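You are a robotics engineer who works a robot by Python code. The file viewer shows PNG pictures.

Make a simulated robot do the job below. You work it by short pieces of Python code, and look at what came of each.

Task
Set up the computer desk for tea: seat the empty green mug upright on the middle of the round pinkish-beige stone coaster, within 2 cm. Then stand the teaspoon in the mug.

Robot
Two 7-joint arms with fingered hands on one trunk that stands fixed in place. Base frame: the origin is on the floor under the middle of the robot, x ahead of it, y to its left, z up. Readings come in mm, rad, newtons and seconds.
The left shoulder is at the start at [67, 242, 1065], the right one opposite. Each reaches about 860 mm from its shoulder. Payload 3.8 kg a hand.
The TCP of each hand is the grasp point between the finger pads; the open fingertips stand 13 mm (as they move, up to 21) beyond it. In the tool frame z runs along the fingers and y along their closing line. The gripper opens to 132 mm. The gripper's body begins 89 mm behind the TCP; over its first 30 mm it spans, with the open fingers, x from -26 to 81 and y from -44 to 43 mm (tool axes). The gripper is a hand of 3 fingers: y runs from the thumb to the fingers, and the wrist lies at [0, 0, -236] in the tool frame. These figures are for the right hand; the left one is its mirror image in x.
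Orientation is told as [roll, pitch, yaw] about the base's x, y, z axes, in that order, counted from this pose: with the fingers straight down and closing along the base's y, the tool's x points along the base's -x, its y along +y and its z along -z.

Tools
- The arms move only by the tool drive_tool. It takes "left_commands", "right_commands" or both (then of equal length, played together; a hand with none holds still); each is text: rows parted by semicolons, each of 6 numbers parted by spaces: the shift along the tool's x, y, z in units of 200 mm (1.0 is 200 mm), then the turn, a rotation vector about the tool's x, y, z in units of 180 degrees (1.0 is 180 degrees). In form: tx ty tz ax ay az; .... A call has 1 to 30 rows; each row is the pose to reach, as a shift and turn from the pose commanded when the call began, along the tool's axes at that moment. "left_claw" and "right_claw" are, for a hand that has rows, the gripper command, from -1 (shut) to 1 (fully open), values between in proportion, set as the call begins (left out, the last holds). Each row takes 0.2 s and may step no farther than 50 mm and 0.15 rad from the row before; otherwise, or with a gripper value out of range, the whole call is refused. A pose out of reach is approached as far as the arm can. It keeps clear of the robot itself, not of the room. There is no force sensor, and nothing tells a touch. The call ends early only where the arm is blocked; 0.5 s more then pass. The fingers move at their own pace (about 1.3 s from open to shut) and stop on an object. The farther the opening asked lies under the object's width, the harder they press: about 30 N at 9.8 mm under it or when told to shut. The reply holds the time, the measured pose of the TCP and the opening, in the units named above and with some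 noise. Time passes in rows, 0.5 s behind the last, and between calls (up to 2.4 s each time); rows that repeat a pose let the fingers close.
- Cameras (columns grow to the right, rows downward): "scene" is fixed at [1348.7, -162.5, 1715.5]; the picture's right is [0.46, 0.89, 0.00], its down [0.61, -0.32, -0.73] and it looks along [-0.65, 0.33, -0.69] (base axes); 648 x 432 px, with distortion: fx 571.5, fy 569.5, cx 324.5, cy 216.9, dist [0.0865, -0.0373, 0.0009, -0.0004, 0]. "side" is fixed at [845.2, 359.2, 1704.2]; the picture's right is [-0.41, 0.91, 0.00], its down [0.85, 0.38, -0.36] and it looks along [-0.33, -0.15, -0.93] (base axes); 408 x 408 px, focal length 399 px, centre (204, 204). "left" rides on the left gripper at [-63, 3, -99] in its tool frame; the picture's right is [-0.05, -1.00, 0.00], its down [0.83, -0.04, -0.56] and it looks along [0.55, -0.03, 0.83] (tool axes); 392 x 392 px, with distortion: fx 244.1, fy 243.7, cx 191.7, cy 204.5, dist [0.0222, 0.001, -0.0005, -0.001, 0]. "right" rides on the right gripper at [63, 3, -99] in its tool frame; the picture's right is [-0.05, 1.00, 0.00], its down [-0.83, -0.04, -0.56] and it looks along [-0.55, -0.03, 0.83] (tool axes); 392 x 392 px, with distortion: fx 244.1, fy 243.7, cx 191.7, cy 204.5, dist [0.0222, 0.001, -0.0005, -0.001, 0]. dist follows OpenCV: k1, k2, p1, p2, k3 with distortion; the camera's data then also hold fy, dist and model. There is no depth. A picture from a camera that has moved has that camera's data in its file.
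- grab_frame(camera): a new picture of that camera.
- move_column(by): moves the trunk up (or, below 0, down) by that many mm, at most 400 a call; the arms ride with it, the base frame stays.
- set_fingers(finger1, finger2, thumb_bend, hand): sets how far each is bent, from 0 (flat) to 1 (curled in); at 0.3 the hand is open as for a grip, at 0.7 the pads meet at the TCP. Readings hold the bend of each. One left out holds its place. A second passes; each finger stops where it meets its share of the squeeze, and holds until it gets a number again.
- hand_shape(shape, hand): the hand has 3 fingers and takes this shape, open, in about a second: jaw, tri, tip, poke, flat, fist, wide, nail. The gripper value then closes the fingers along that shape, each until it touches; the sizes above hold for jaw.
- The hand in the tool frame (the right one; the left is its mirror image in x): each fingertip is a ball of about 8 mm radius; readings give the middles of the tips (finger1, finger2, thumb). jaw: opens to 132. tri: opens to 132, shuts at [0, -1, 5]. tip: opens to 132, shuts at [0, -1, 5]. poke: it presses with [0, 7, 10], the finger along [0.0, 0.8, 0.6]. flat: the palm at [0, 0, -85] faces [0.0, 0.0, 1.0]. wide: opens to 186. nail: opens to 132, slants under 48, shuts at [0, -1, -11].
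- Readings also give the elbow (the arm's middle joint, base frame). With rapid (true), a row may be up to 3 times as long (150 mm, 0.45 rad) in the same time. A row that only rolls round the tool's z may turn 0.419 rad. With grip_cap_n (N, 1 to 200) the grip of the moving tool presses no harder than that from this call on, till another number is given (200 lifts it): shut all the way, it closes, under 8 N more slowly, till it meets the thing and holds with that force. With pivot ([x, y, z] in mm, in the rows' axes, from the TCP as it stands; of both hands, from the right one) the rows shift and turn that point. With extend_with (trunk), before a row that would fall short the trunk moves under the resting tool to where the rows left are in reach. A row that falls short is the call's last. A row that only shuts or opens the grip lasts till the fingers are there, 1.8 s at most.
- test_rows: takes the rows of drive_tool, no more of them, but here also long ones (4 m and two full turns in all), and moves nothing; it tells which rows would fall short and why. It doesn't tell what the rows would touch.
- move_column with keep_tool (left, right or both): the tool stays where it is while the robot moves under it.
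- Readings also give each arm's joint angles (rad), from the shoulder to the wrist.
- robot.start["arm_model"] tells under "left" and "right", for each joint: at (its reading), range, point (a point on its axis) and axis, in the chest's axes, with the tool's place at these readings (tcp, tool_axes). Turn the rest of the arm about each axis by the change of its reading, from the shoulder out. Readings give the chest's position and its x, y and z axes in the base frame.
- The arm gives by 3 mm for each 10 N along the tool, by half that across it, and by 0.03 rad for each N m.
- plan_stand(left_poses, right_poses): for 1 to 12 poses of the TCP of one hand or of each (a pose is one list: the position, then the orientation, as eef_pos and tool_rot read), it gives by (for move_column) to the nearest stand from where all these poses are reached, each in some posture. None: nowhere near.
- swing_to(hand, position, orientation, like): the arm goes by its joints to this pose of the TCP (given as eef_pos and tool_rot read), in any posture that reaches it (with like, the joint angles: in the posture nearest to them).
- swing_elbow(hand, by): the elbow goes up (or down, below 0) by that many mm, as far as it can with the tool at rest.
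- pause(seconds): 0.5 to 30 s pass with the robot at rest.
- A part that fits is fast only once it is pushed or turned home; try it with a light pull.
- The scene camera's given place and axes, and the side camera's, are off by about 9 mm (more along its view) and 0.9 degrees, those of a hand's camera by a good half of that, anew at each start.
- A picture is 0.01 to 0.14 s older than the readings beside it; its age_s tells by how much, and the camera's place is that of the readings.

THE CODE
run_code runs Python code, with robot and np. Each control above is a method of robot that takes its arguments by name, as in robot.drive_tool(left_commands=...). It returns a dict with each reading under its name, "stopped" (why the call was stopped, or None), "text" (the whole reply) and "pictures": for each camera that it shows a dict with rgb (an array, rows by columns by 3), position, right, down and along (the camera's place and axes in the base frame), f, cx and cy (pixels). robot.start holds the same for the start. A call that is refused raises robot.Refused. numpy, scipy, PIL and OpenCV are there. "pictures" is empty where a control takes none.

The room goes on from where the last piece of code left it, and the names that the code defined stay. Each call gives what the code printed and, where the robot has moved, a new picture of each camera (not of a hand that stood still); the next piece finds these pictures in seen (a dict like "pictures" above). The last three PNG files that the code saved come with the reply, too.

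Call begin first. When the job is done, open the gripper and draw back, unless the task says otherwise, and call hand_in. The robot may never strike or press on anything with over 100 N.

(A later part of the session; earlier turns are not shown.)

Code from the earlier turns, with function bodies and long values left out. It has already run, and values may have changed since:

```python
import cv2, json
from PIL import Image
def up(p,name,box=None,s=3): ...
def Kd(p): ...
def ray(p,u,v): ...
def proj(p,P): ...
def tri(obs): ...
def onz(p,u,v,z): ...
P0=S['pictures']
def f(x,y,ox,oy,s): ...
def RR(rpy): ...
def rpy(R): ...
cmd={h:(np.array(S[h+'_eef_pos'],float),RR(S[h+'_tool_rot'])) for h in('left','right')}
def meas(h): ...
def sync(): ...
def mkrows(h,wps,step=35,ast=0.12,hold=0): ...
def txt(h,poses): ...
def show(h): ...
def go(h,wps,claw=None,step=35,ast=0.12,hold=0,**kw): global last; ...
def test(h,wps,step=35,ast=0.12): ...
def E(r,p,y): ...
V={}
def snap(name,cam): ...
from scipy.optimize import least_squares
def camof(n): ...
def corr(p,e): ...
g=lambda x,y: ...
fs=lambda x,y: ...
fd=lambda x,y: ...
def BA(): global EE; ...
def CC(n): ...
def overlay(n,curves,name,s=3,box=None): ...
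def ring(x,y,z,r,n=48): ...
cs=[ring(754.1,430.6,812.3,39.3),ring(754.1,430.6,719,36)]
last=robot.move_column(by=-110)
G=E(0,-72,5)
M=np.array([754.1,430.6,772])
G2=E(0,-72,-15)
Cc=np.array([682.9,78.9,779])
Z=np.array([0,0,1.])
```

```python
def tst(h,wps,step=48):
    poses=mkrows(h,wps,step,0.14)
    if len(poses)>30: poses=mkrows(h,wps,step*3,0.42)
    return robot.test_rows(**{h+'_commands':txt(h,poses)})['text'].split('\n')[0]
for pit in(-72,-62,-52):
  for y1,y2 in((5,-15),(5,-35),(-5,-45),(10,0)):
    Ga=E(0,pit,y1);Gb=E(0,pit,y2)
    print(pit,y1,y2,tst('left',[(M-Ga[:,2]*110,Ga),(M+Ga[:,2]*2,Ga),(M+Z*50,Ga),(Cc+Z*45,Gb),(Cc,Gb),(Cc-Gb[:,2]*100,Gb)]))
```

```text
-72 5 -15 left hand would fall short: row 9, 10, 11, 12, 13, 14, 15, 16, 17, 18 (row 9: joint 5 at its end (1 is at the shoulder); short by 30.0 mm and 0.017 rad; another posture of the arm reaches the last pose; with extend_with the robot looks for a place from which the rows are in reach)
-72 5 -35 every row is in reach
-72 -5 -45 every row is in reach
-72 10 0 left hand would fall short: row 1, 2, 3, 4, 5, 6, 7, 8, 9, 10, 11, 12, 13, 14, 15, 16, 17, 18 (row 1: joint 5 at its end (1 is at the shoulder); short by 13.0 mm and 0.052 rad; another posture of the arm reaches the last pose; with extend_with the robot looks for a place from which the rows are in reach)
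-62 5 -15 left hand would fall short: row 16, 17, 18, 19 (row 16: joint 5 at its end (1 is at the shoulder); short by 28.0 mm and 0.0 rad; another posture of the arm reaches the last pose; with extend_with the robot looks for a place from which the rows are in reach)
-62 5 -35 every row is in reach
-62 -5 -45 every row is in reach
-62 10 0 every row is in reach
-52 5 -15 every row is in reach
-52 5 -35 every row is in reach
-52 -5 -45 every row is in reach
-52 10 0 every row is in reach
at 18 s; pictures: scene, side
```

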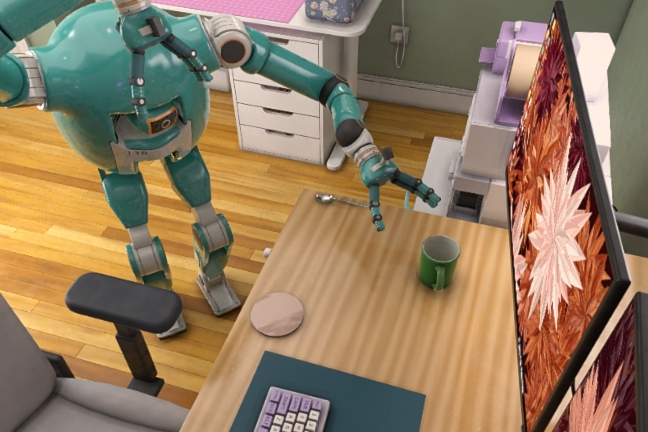

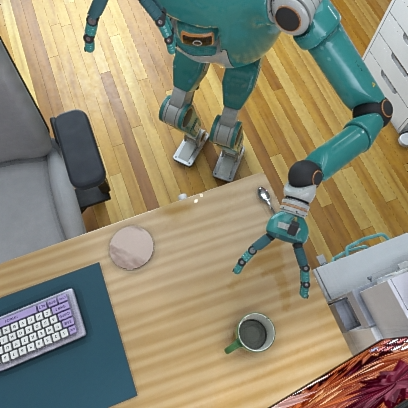

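```python
G=E(0,-66,0);G2=E(0,-66,-40);M=np.array([754.1,431.2,772])
print(tst('left',[(M-G[:,2]*110,G),(M+G[:,2]*2,G),(M+Z*50,G),(Cc+Z*45,G2),(Cc,G2),(Cc-G2[:,2]*100,G2)]))
go('left',[(M-G[:,2]*110,G)],step=20)
go('left',[(M-G[:,2]*30,G),(M,G)],step=15)
snap('L7','left');overlay('L7',cs,'a.png',3)
up(robot.grab_frame(camera='side')['pictures']['side'],'b.png',(190,250,330,380),6)
```

```text
every row is in reach
left pos [653.8, 428.6, 815.7] rot [  0.2 -65.7  -0.2] w 131.6 j [0.571, 1.155, 0.031, 1.866, -2.599, 0.719, -0.92] el [158.0, 520.6, 872.2] stopped None
left pos [751.7, 428.0, 769.5] rot [  0.1 -65.7  -0.2] w 131.6 j [0.93, 1.025, -0.232, 1.407, -2.555, 0.555, -1.1] el [239.4, 474.0, 858.8] stopped None
at 21 s; pictures: scene, left, side, a.png, b.png
```

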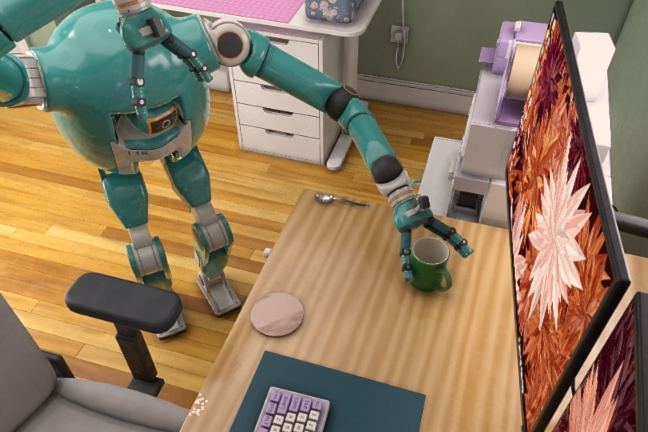

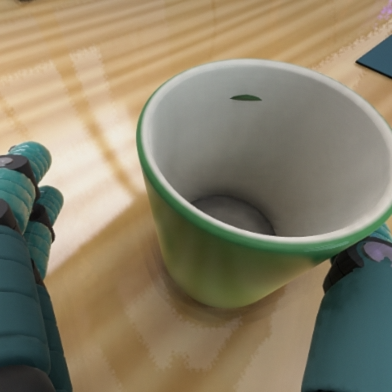

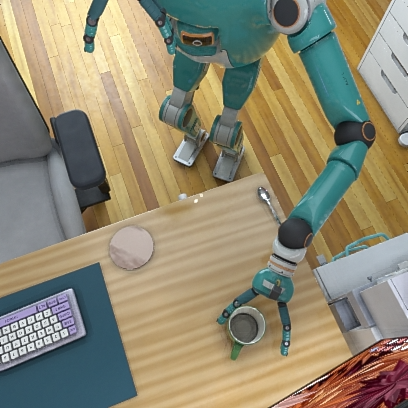

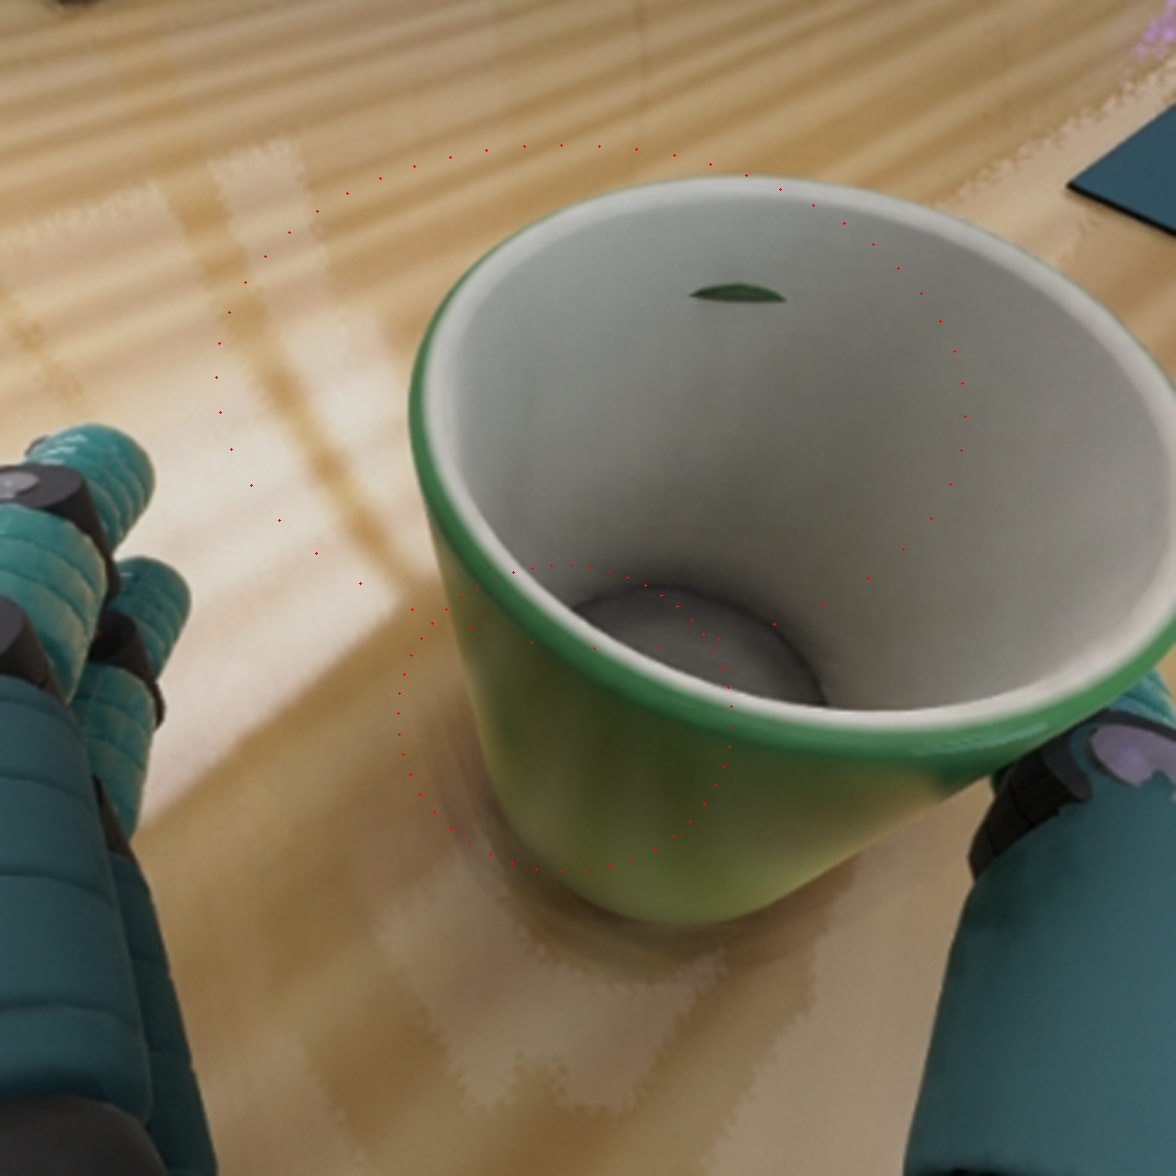

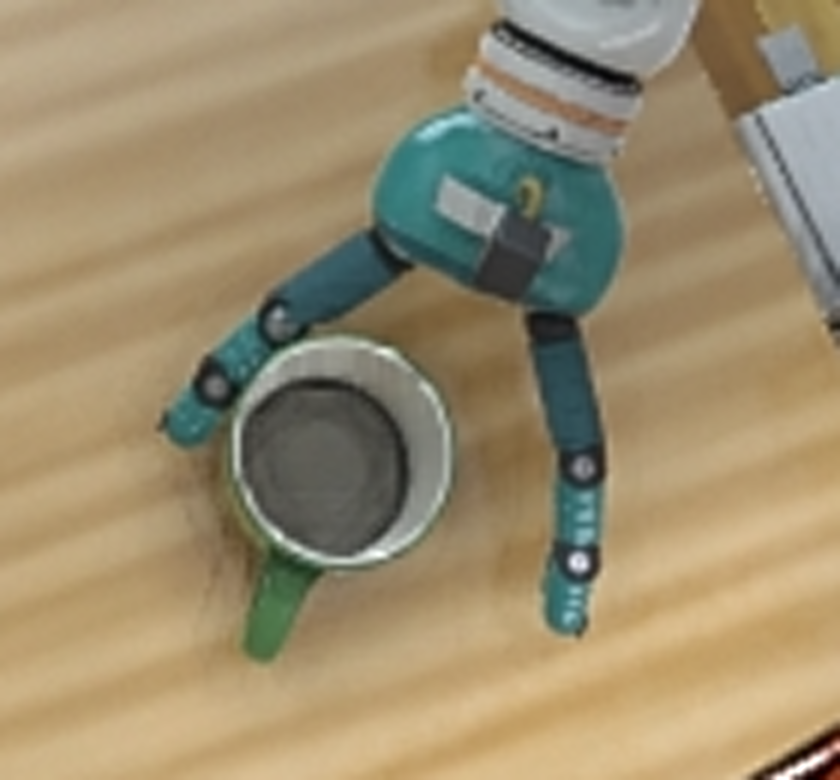

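```python
last=robot.pause(seconds=1);print(last['text'])
snap('L8','left');snap('sd2','side');snap('sc2','scene');snap('R3','right')
print(np.abs(V['L8']['rgb'].astype(int)-V['L7']['rgb']).mean())
up(V['sc2'],'a.png',(380,190,490,310),8)
up(V['R3'],'b.png',(230,150,340,250),8)
up(V['L8'],'c.png',None,3)
```

```text
time_s: 21.7
left_eef_pos: [752.6, 428.6, 770.1]
left_tool_rot: [0.004, -1.147, -0.001]
left_width: 131.5
left_shape: jaw
left_bend: [0.3, 0.3, 0.3]
left_fingertips: [[-11.5, 73.6, 4.8], [12.0, 74.0, 4.8], [-0.1, -74.7, 3.7]]
left_joint angles: [0.932, 1.023, -0.232, 1.407, -2.559, 0.557, -1.098]
left_elbow: [241.0, 473.8, 857.8]
right_eef_pos: [420.7, 20.3, 1130.1]
right_tool_rot: [0.002, -0.346, 0.434]
right_width: 131.8
right_shape: jaw
right_bend: [0.3, 0.3, 0.3]
right_fingertips: [[12.0, 73.9, 4.8], [-12.6, 74.2, 5.6], [0.5, -74.3, 4.0]]
right_joint angles: [2.672, 0.841, -1.115, 1.702, 1.941, -1.765, -0.438]
right_elbow: [348.8, -290.6, 1239.5]
trunk travel left (down, up): [-328.0, 153.0]
chest position: [49.5, -0.5, 1027.8]
chest axes: [[0.86, 0.0, -0.5103], [0.0, 1.0, 0.0], [0.5103, 0.0, 0.86]]
4.910154623073719
at 22 s; pictures: scene, side, a.png, b.png, c.png
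```

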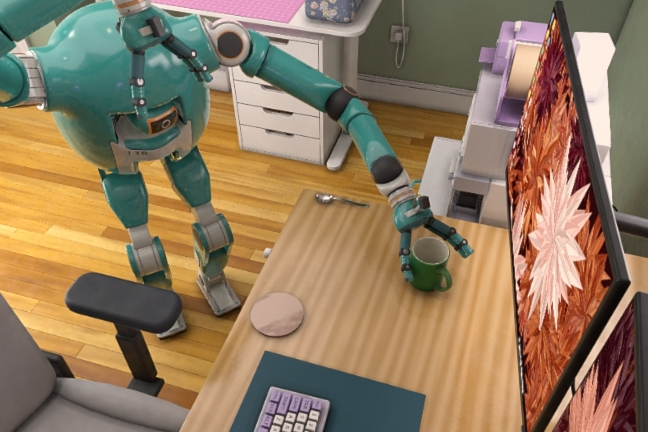

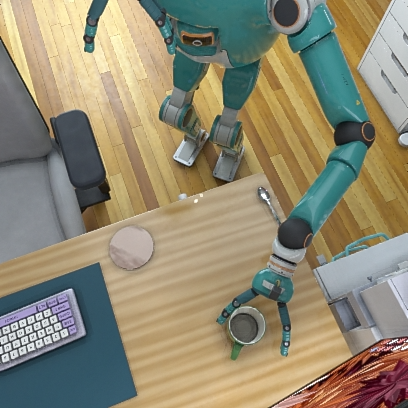

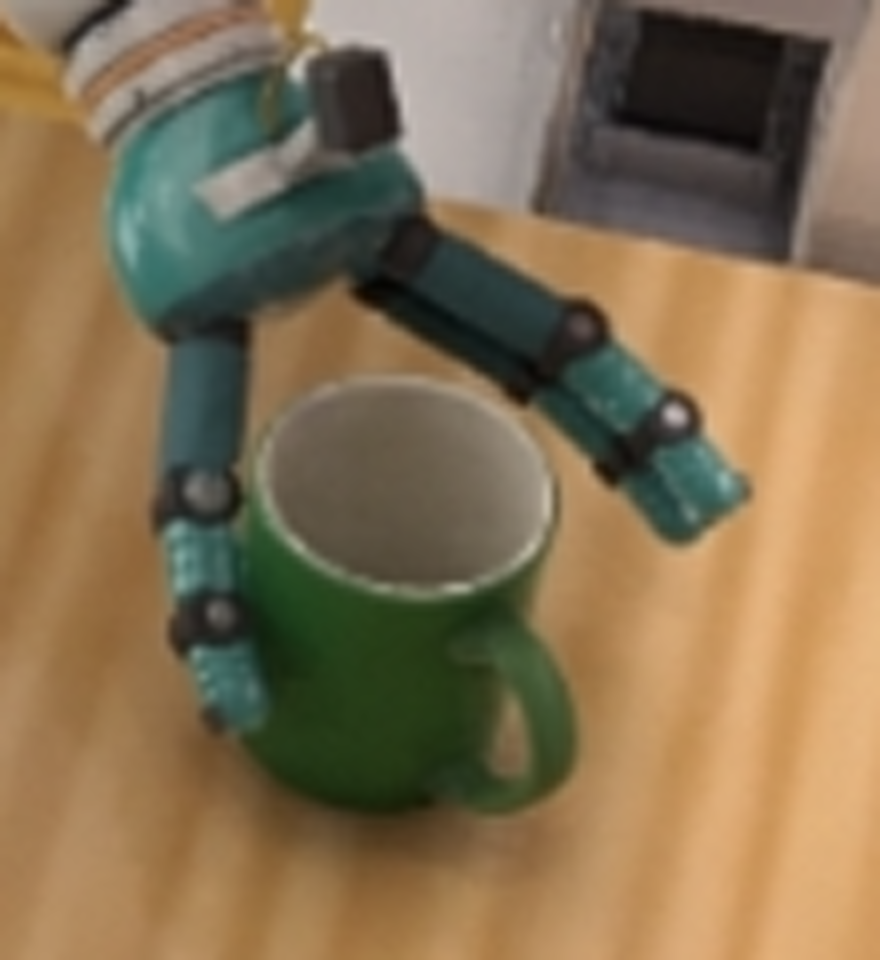

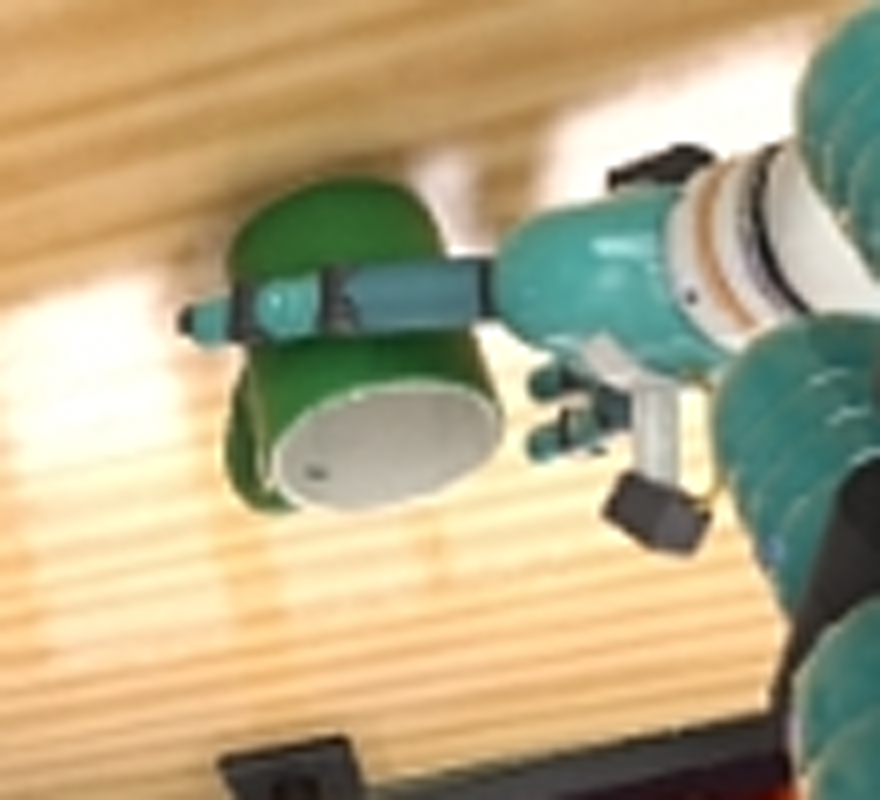

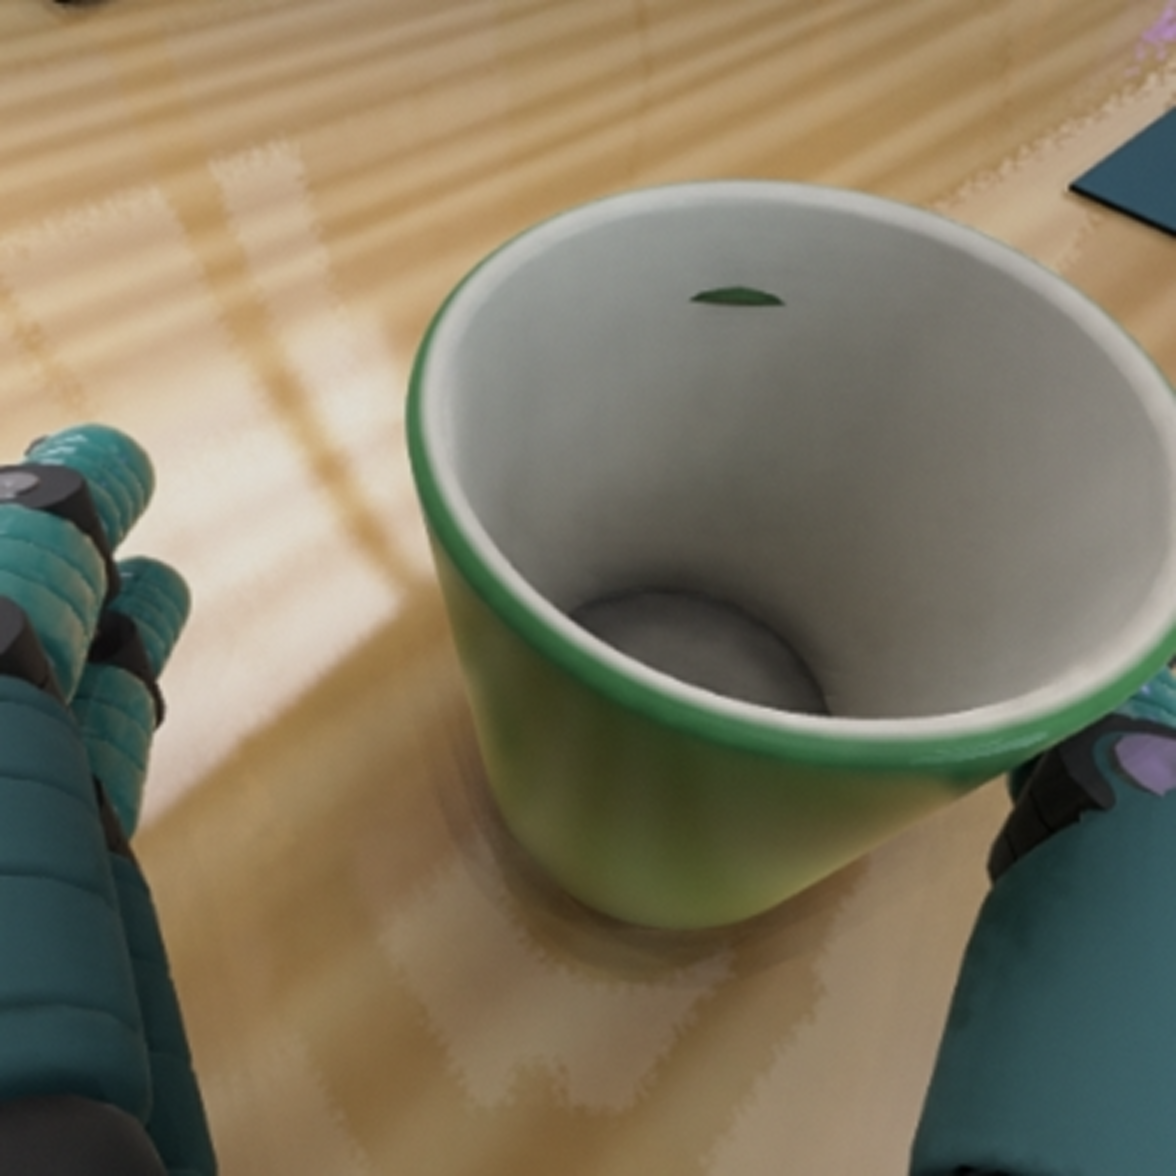

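```python
def fitrim(obs,x0,tilt=True,r=39.3):
    def res(x):
        c=x[:3];n=np.array([x[3],x[4],1.]) if tilt else Z;n=n/np.linalg.norm(n);out=[]
        for p,L in obs:
            for uv in L:
                o,dd=ray(p,*uv);P=o+dd*((c-o)@n)/(dd@n);dv=P-c;Q=c+dv/np.linalg.norm(dv)*r
                out.append(np.sign(np.linalg.norm(dv)-r)*np.linalg.norm(proj(p,Q)[0]-uv))
        return np.r_[out,x[3:]*1.]
    s=least_squares(res,np.r_[x0,0,0]);print(s.x.round(3),'rms',np.sqrt(np.mean(s.fun**2)).round(2));return s.x
obs=[(CC('L8'),[g(412,400),g(480,265),g(600,198),g(760,179),g(950,218),g(1100,305),g(1110,700),g(880,752),g(650,695),g(480,565)]),
(CC('sc2'),[f(x,y,380,190,8) for x,y in((252,470),(390,373),(560,495),(420,598))]),
(CC('R3'),[f(x,y,230,150,8) for x,y in((270,470),(400,380),(503,420),(370,512))])]
xr=fitrim(obs,[745,410,812]);xr0=fitrim(obs,[745,410,812],False)
cs2=[ring(*xr0[:3],39.3),ring(xr0[0],xr0[1],719,37)]
overlay('L8',cs2,'a.png',3);overlay('sd2',cs2,'b.png',6,(190,250,330,380))
```

```text
[ 7.46434e+02  4.09474e+02  8.13375e+02 -5.00000e-03  7.00000e-03] rms 0.67
[746.293 409.425 813.572   0.      0.   ] rms 0.75
at 22 s; pictures: a.png, b.png
```

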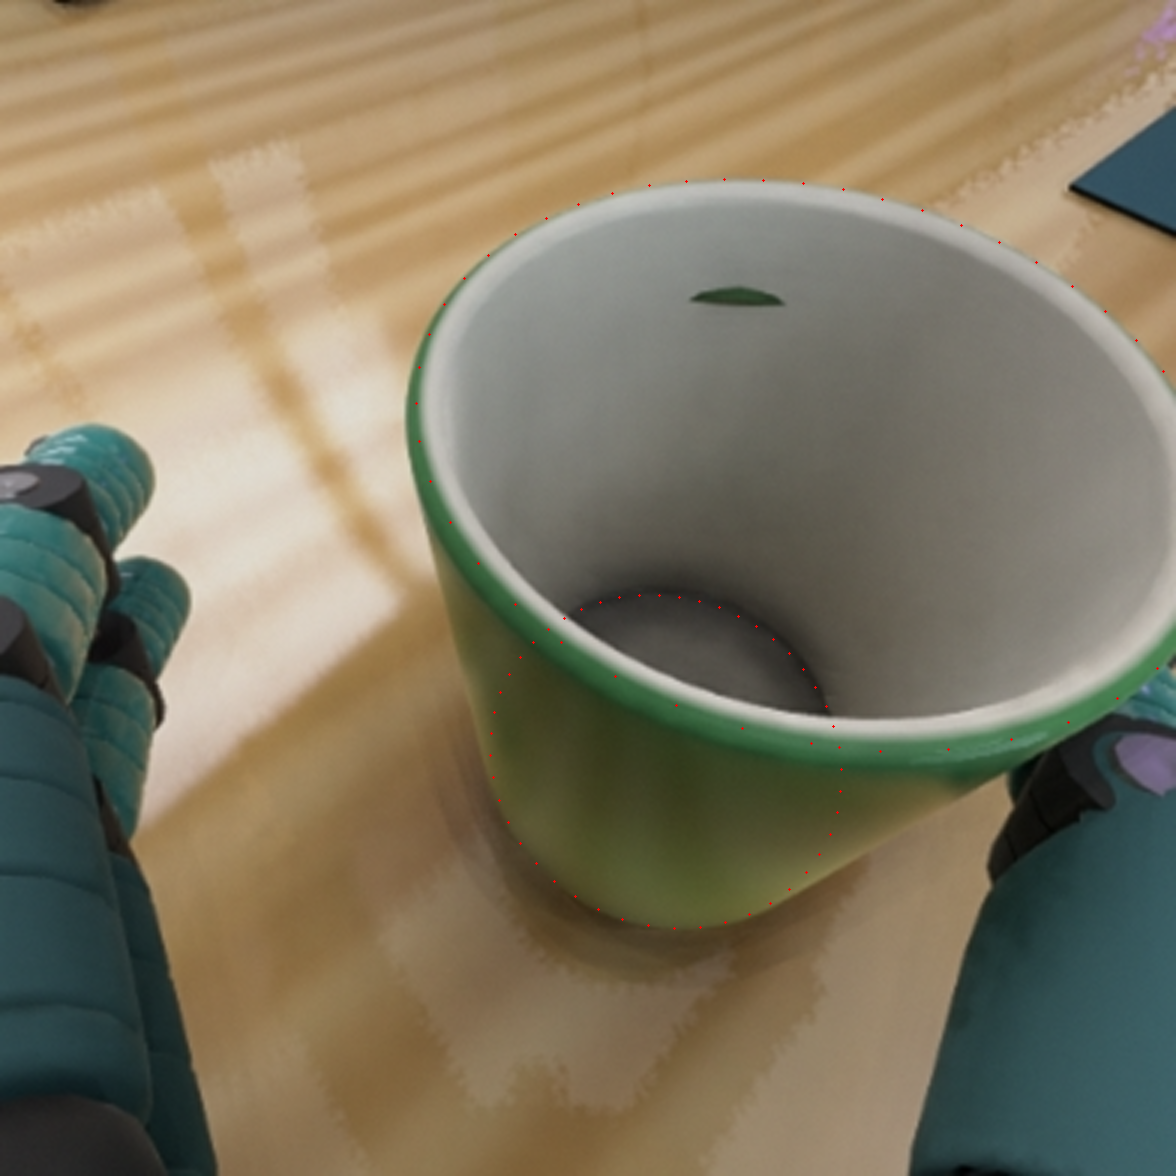

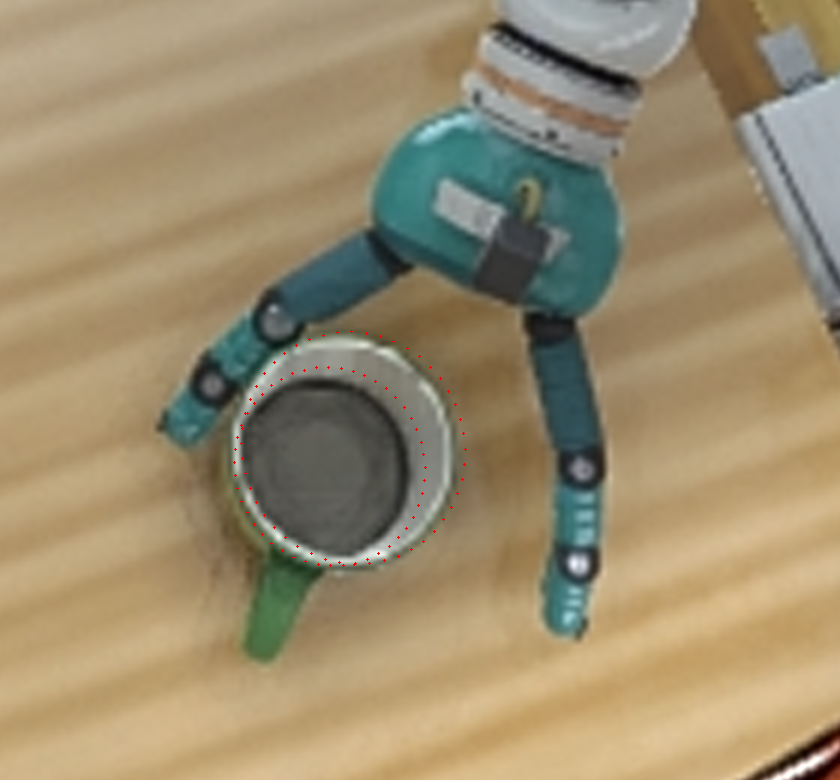

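```python
cmd['left']=(np.array([752.3,428.4,769.9]),RR([0.003,-1.147,-0.002]))
M=np.array([746.5,409.4,770])
go('left',[(M,G)],step=7,hold=1)
snap('L9','left');overlay('L9',cs2,'a.png',3)
```

```text
left pos [746.3, 410.7, 770.5] rot [ -0.1 -66.3   0.4] w 131.6 j [0.911, 0.986, -0.206, 1.471, -2.641, 0.602, -1.049] el [235.8, 470.0, 846.4] stopped None
at 23 s; pictures: scene, left, side, a.png
```

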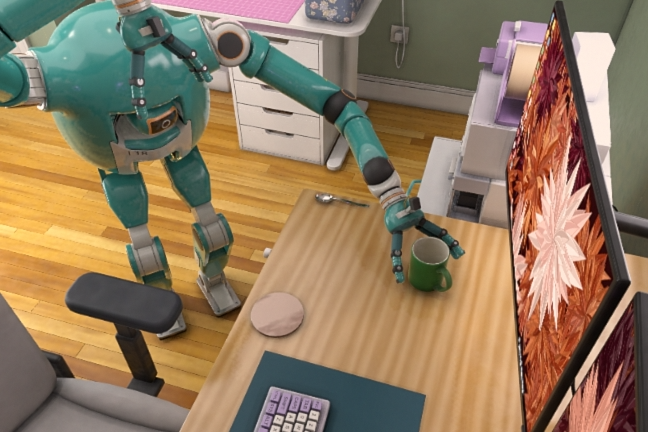

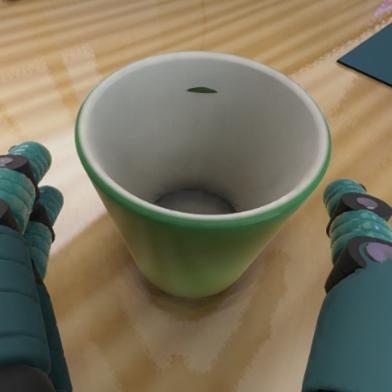

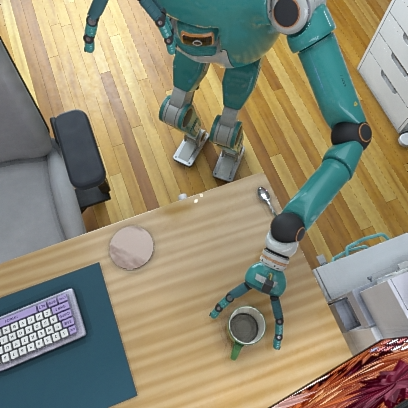

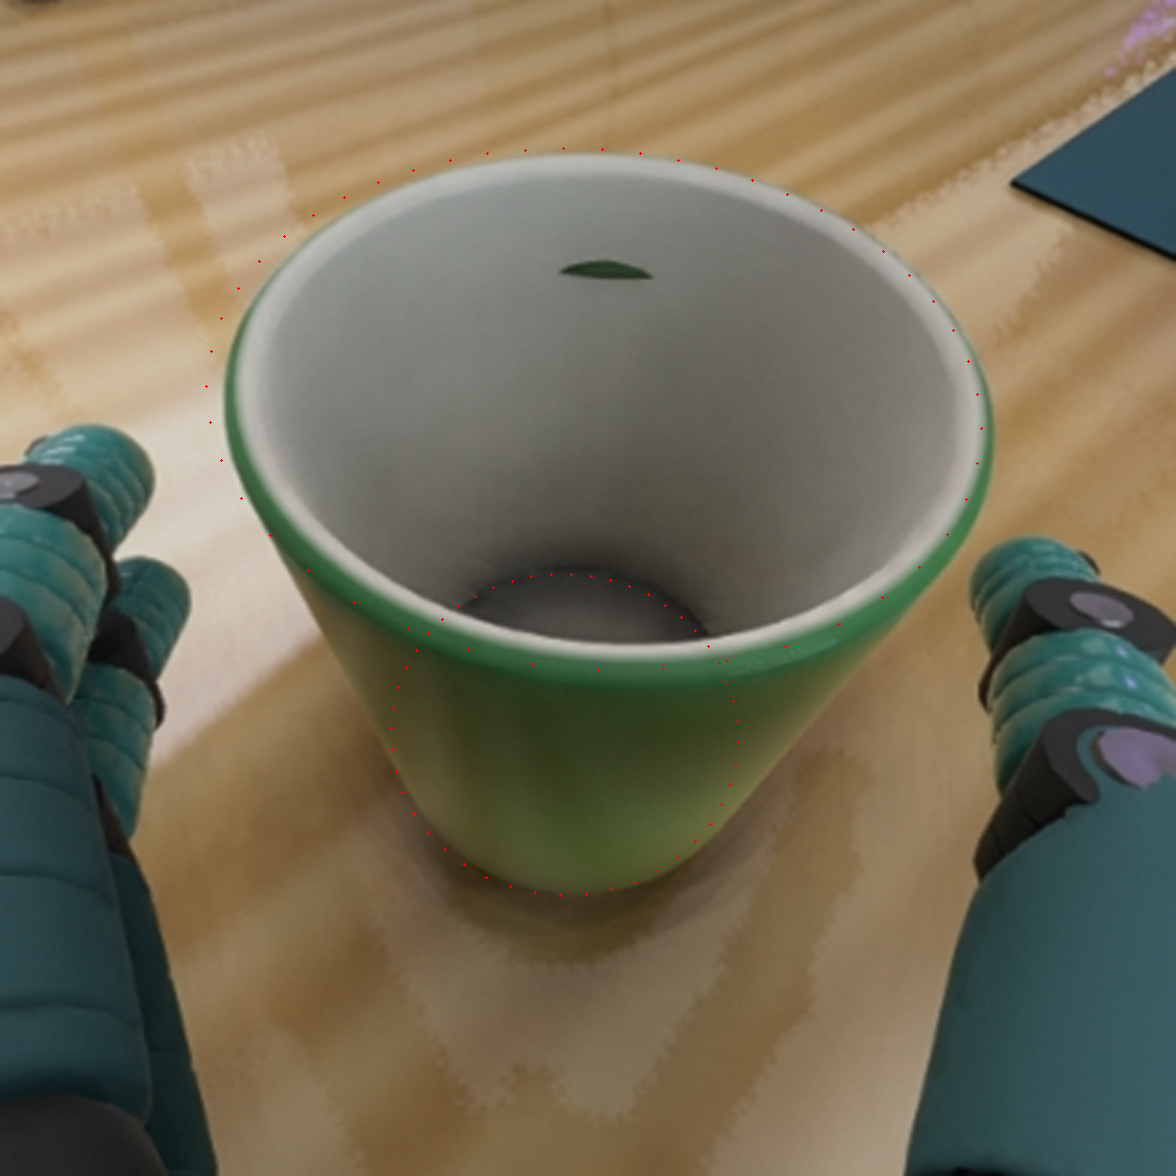

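```python
M=np.array([746.5,407.2,770])
go('left',[(M,G)],step=7)
go('left',[(M,G)],claw=0.35,hold=2)
go('left',[(M,G)],claw=-1,hold=4,grip_cap_n=25)
print(last['left_fingertips'],last['left_bend'])
snap('L10','left');overlay('L10',cs2,'a.png',3)
```

```text
left pos [746.6, 407.6, 770.1] rot [ -0.2 -66.2   0.4] w 131.6 j [0.911, 0.981, -0.204, 1.475, -2.648, 0.607, -1.045] el [239.0, 470.3, 849.1] stopped None
left pos [749.0, 406.9, 771.1] rot [ -0.2 -66.2   0.4] w 88.8 j [0.915, 0.979, -0.206, 1.473, -2.648, 0.607, -1.045] el [239.0, 470.3, 849.1] stopped None
left pos [749.2, 407.0, 770.9] rot [ -0.2 -66.1   0.3] w 69.1 j [0.916, 0.981, -0.208, 1.471, -2.646, 0.607, -1.047] el [239.0, 471.3, 846.4] stopped None
[[-12.3, 42.4, 4.8], [12.2, 42.6, 5.2], [0.1, -43.7, 4.2]] [0.49, 0.49, 0.49]
at 27 s; pictures: scene, left, side, a.png
```

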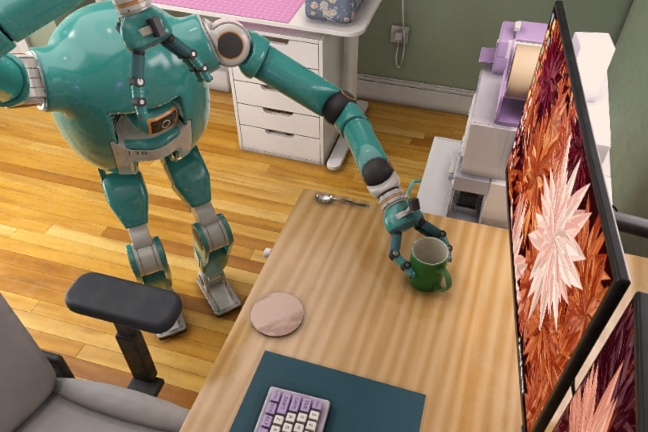

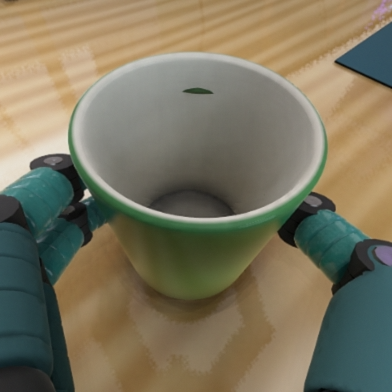

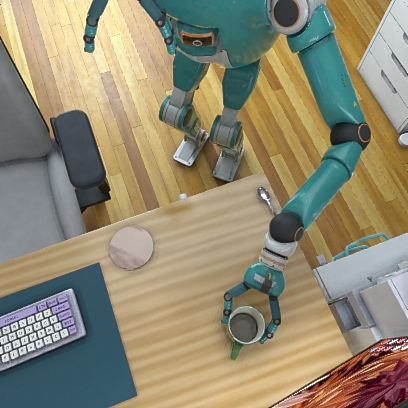

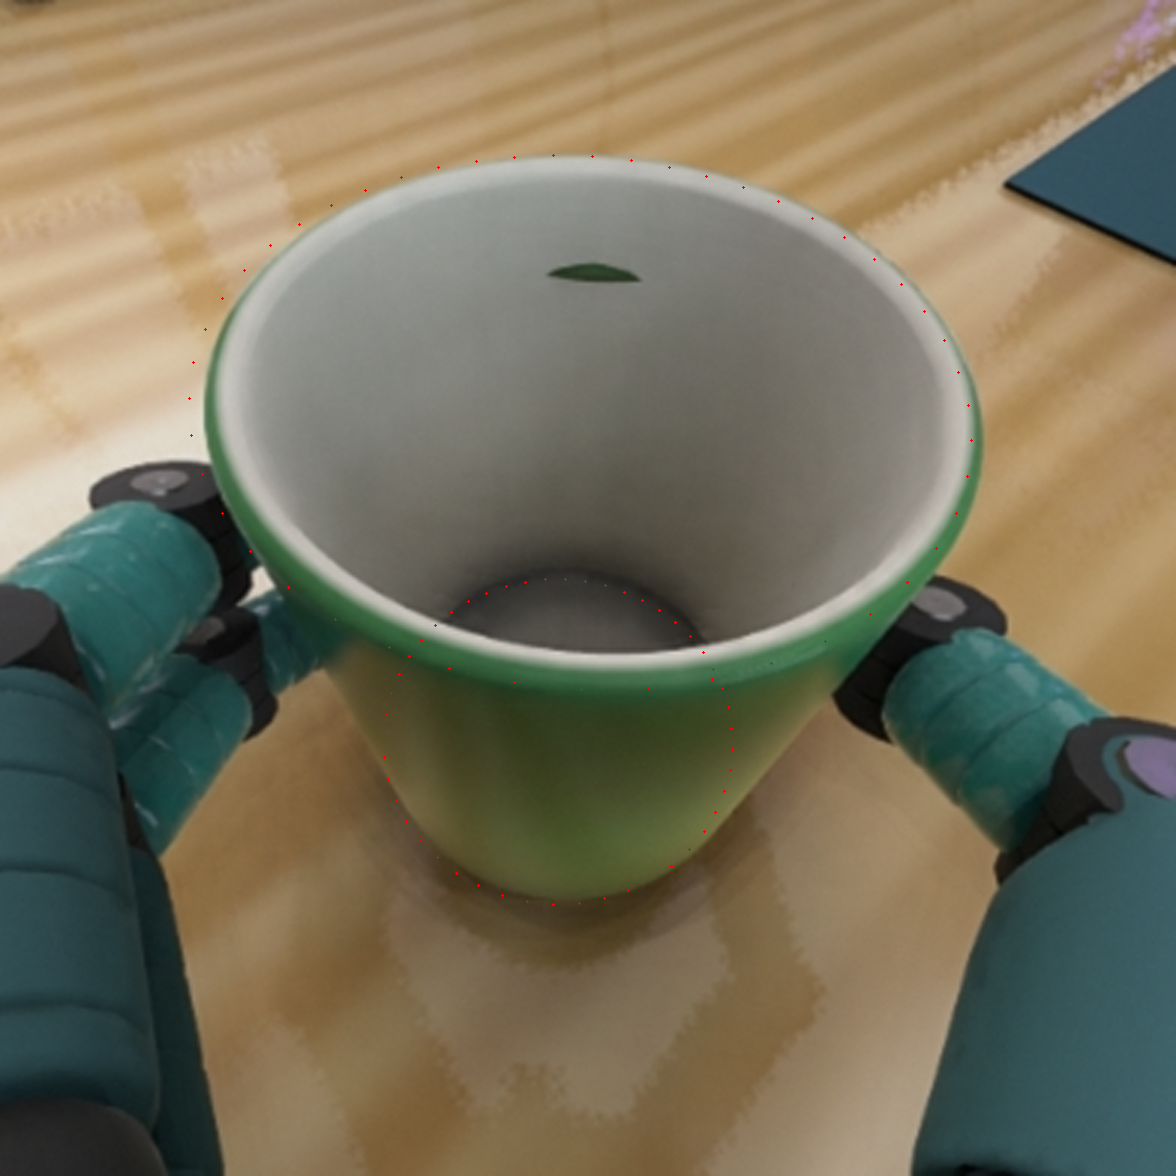

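```python
grasp_meas=meas('left')
go('left',[(M+Z*12,G)],step=4)
go('left',[(M+Z*50+[-8,-4,0],G)],step=12)
snap('L11','left')
Image.fromarray(cv2.resize(np.hstack([V['L10']['rgb'],V['L11']['rgb']]),None,fx=2,fy=2)).save('a.png')
```

```text
left pos [749.0, 408.3, 781.0] rot [ -0.3 -66.    0.5] w 69.1 j [0.922, 0.998, -0.202, 1.489, -2.628, 0.63, -1.045] el [237.1, 472.2, 851.8] stopped None
left pos [740.9, 403.5, 820.3] rot [ -0.5 -66.1   0.5] w 69.1 j [0.93, 1.052, -0.176, 1.581, -2.594, 0.723, -1.021] el [237.5, 480.9, 865.7] stopped None
at 30 s; pictures: scene, left, side, a.png
```

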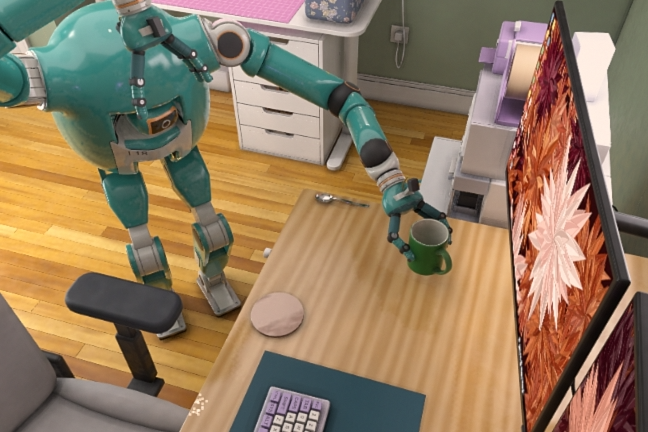

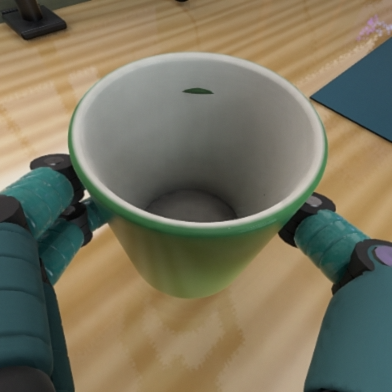

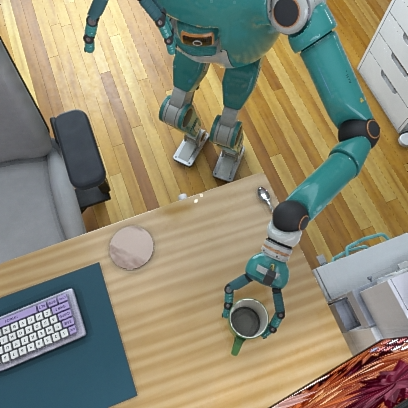

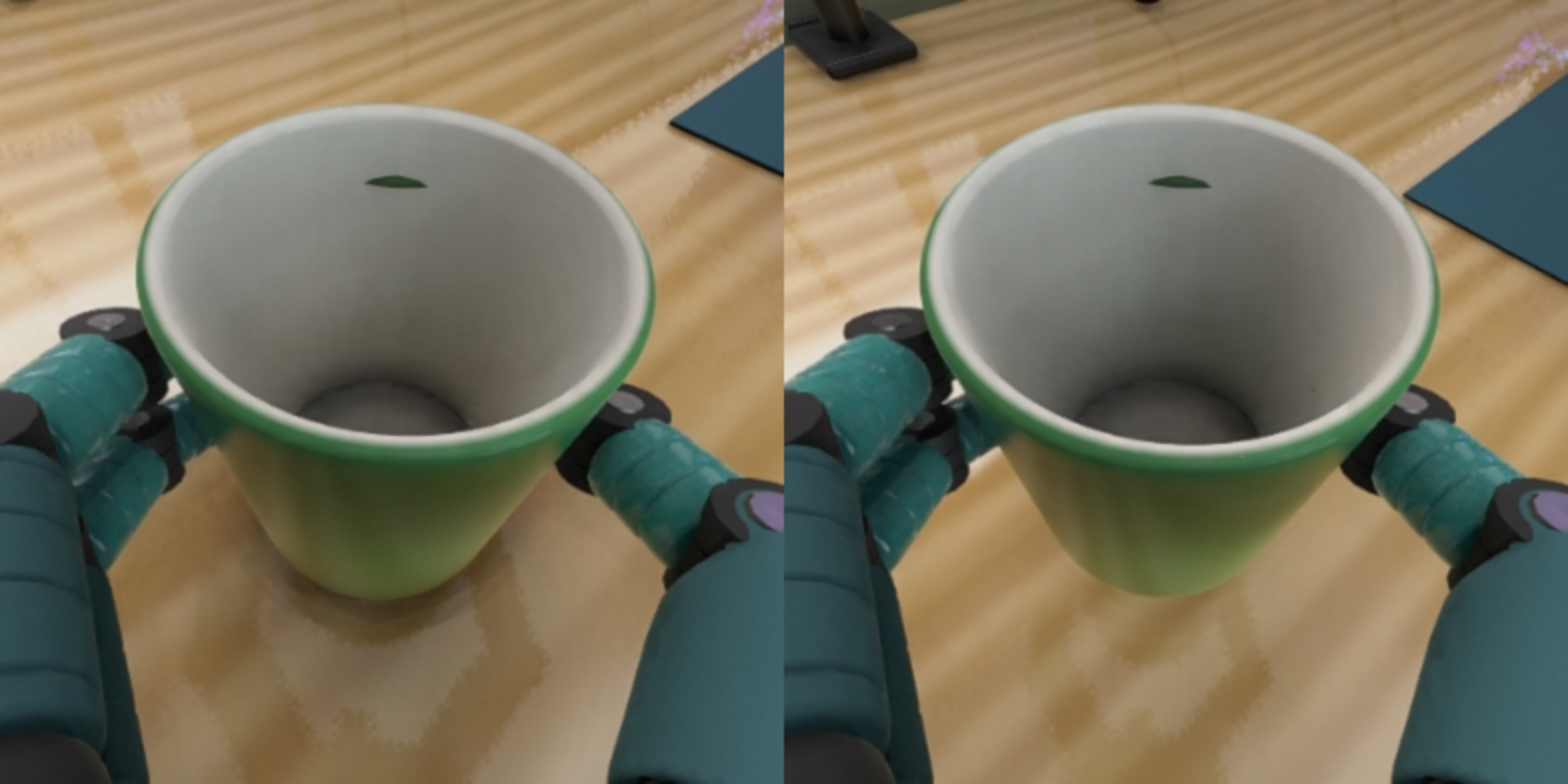

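```python
Cc=np.array([683.5,77.5,777])
wp=[((735,330,825),E(0,-66,-14)),(Cc+Z*40,G2)]
print(tst('left',wp+[(Cc,G2),(Cc-G2[:,2]*100,G2)]))
go('left',wp,step=20,ast=0.06)
snap('L12','left');snap('sd3','side');snap('sc3','scene');snap('R4','right')
co=[ring(682.9,78.9,724,55.4)]
overlay('L12',co,'a.png',3);overlay('sd3',co,'b.png',6,(70,180,200,300));overlay('R4',co,'c.png',6,(120,70,250,200))
```

```text
every row is in reach
left pos [683.8, 78.6, 815.9] rot [ -0.1 -66.1 -40.1] w 69.0 j [1.18, 0.874, -0.553, 1.752, -2.3, 0.67, -1.353] el [301.8, 418.5, 852.3] stopped None
at 34 s; pictures: scene, left, side, a.png, b.png, c.png
```

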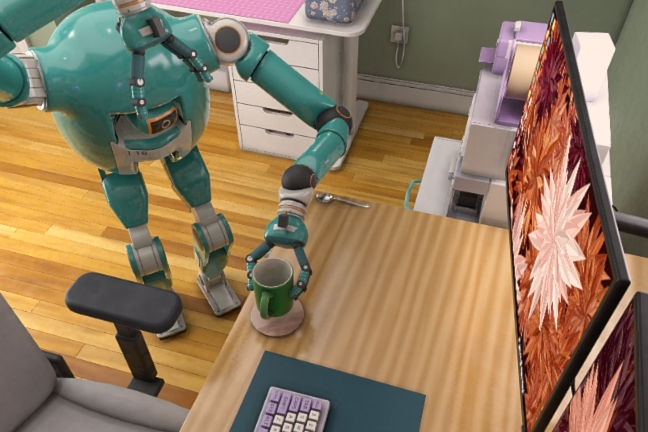

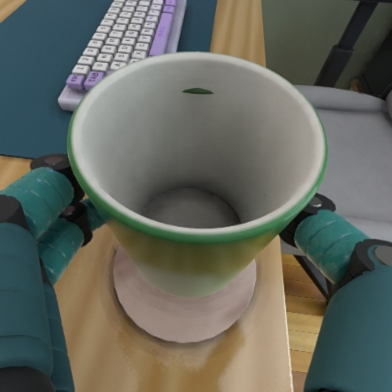

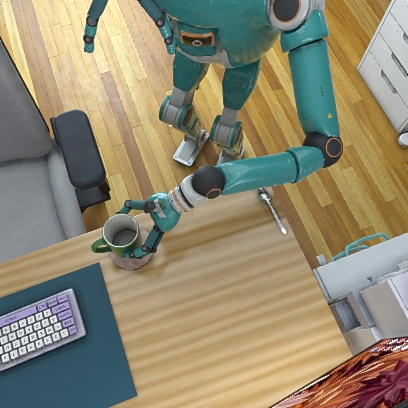

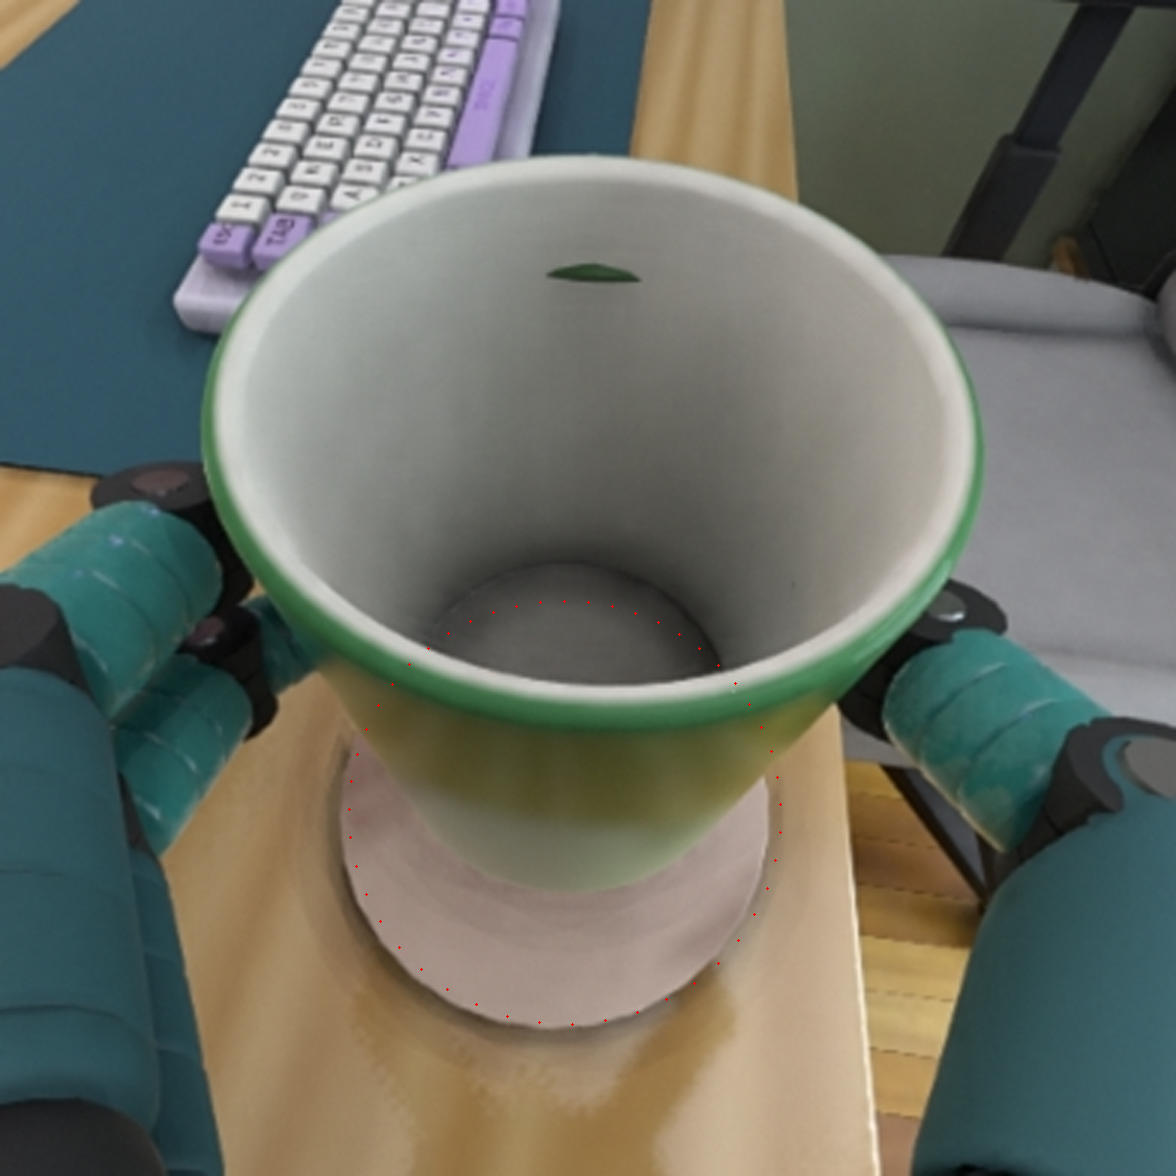

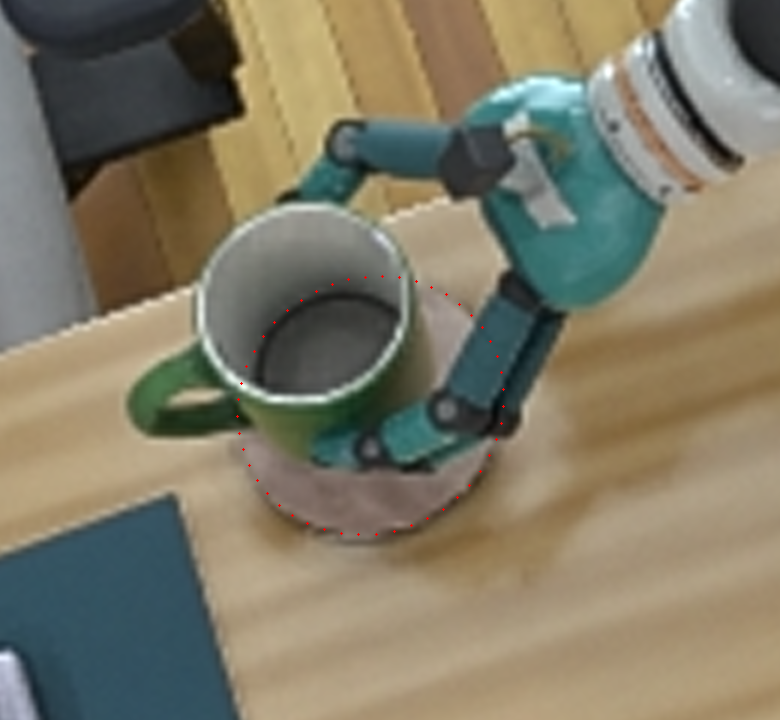

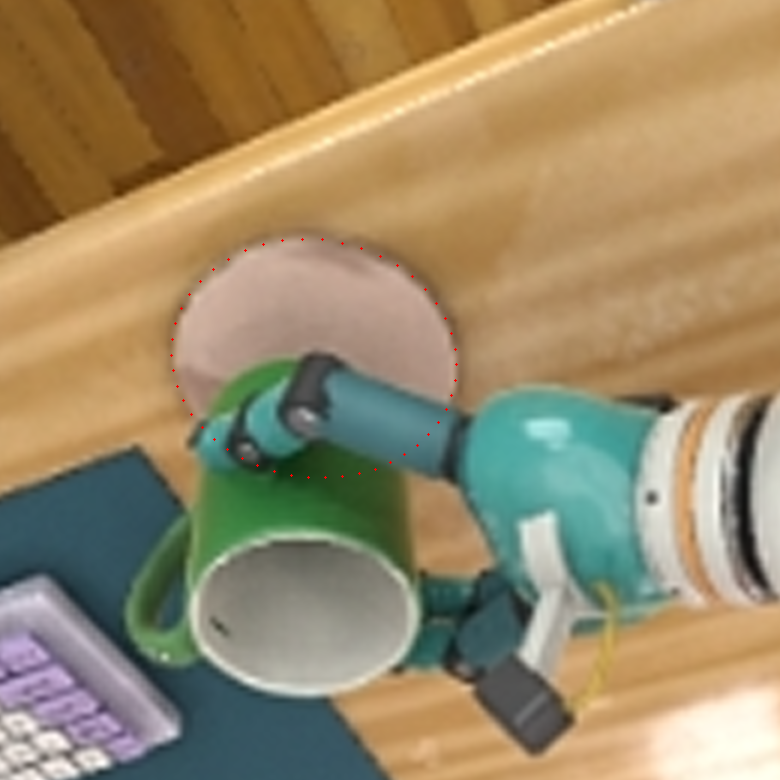

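```python
def rimpts(p,guess_c,guess_n=Z,r=37.8,span=9):
    # follow the bright rim line
    im=cv2.GaussianBlur(p['rgb'].astype(np.float32).min(2),(0,0),0.6)
    n=np.array(guess_n,float);n/=np.linalg.norm(n);a=np.cross(n,[0,1,0]);a/=np.linalg.norm(a);b=np.cross(n,a)
    rgb=p['rgb'].astype(np.float32);gr=cv2.GaussianBlur(rgb[...,1]-0.5*(rgb[...,0]+rgb[...,2]),(0,0),0.6)
    return im,gr
oL=[(CC('L12'),[g(210,420),g(262,285),g(400,180),g(590,154),g(780,195),g(915,300),g(977,450),g(905,610),g(760,695),g(610,712),g(440,680),g(290,590)])]
oL0=[(CC('L10'),[g(212,410),g(265,280),g(400,180),g(590,155),g(780,195),g(915,300),g(975,440),g(905,590),g(760,662),g(610,678),g(440,650),g(290,570)])]
x10=fitrim(oL0,[746,408,813]);x12=fitrim(oL,[683,79,860])
x12b=fitrim(oL+[(CC('sd3'),[f(x,y,70,180,6) for x,y in((195,310),(305,200),(412,300),(300,405))]),(CC('R4'),[f(x,y,120,70,6) for x,y in((187,610),(305,531),(420,615),(305,695))])],[683,79,860])
for uv in(g(343,820),g(768,820),g(560,1027),g(400,955),g(700,972)):print(onz(CC('L12'),*uv,724).round(1),np.linalg.norm(onz(CC('L12'),*uv,724)[:2]-[682.9,78.9]).round(1))
```

```text
[ 7.47847e+02  4.08118e+02  8.12349e+02 -1.40000e-02  5.00000e-03] rms 1.19
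[ 6.82736e+02  8.09330e+01  8.56203e+02 -4.30000e-02  3.40000e-02] rms 0.68
[ 6.82718e+02  8.08980e+01  8.56222e+02 -4.30000e-02  3.40000e-02] rms 0.9
[709.  129.4 724. ] 56.8
[642.9  45.3 724. ] 52.3
[640.1 115.1 724. ] 56.0
[674.  134.5 724. ] 56.3
[628.6  83.5 724. ] 54.5
at 34 s; pictures: none, as the robot has not moved
```

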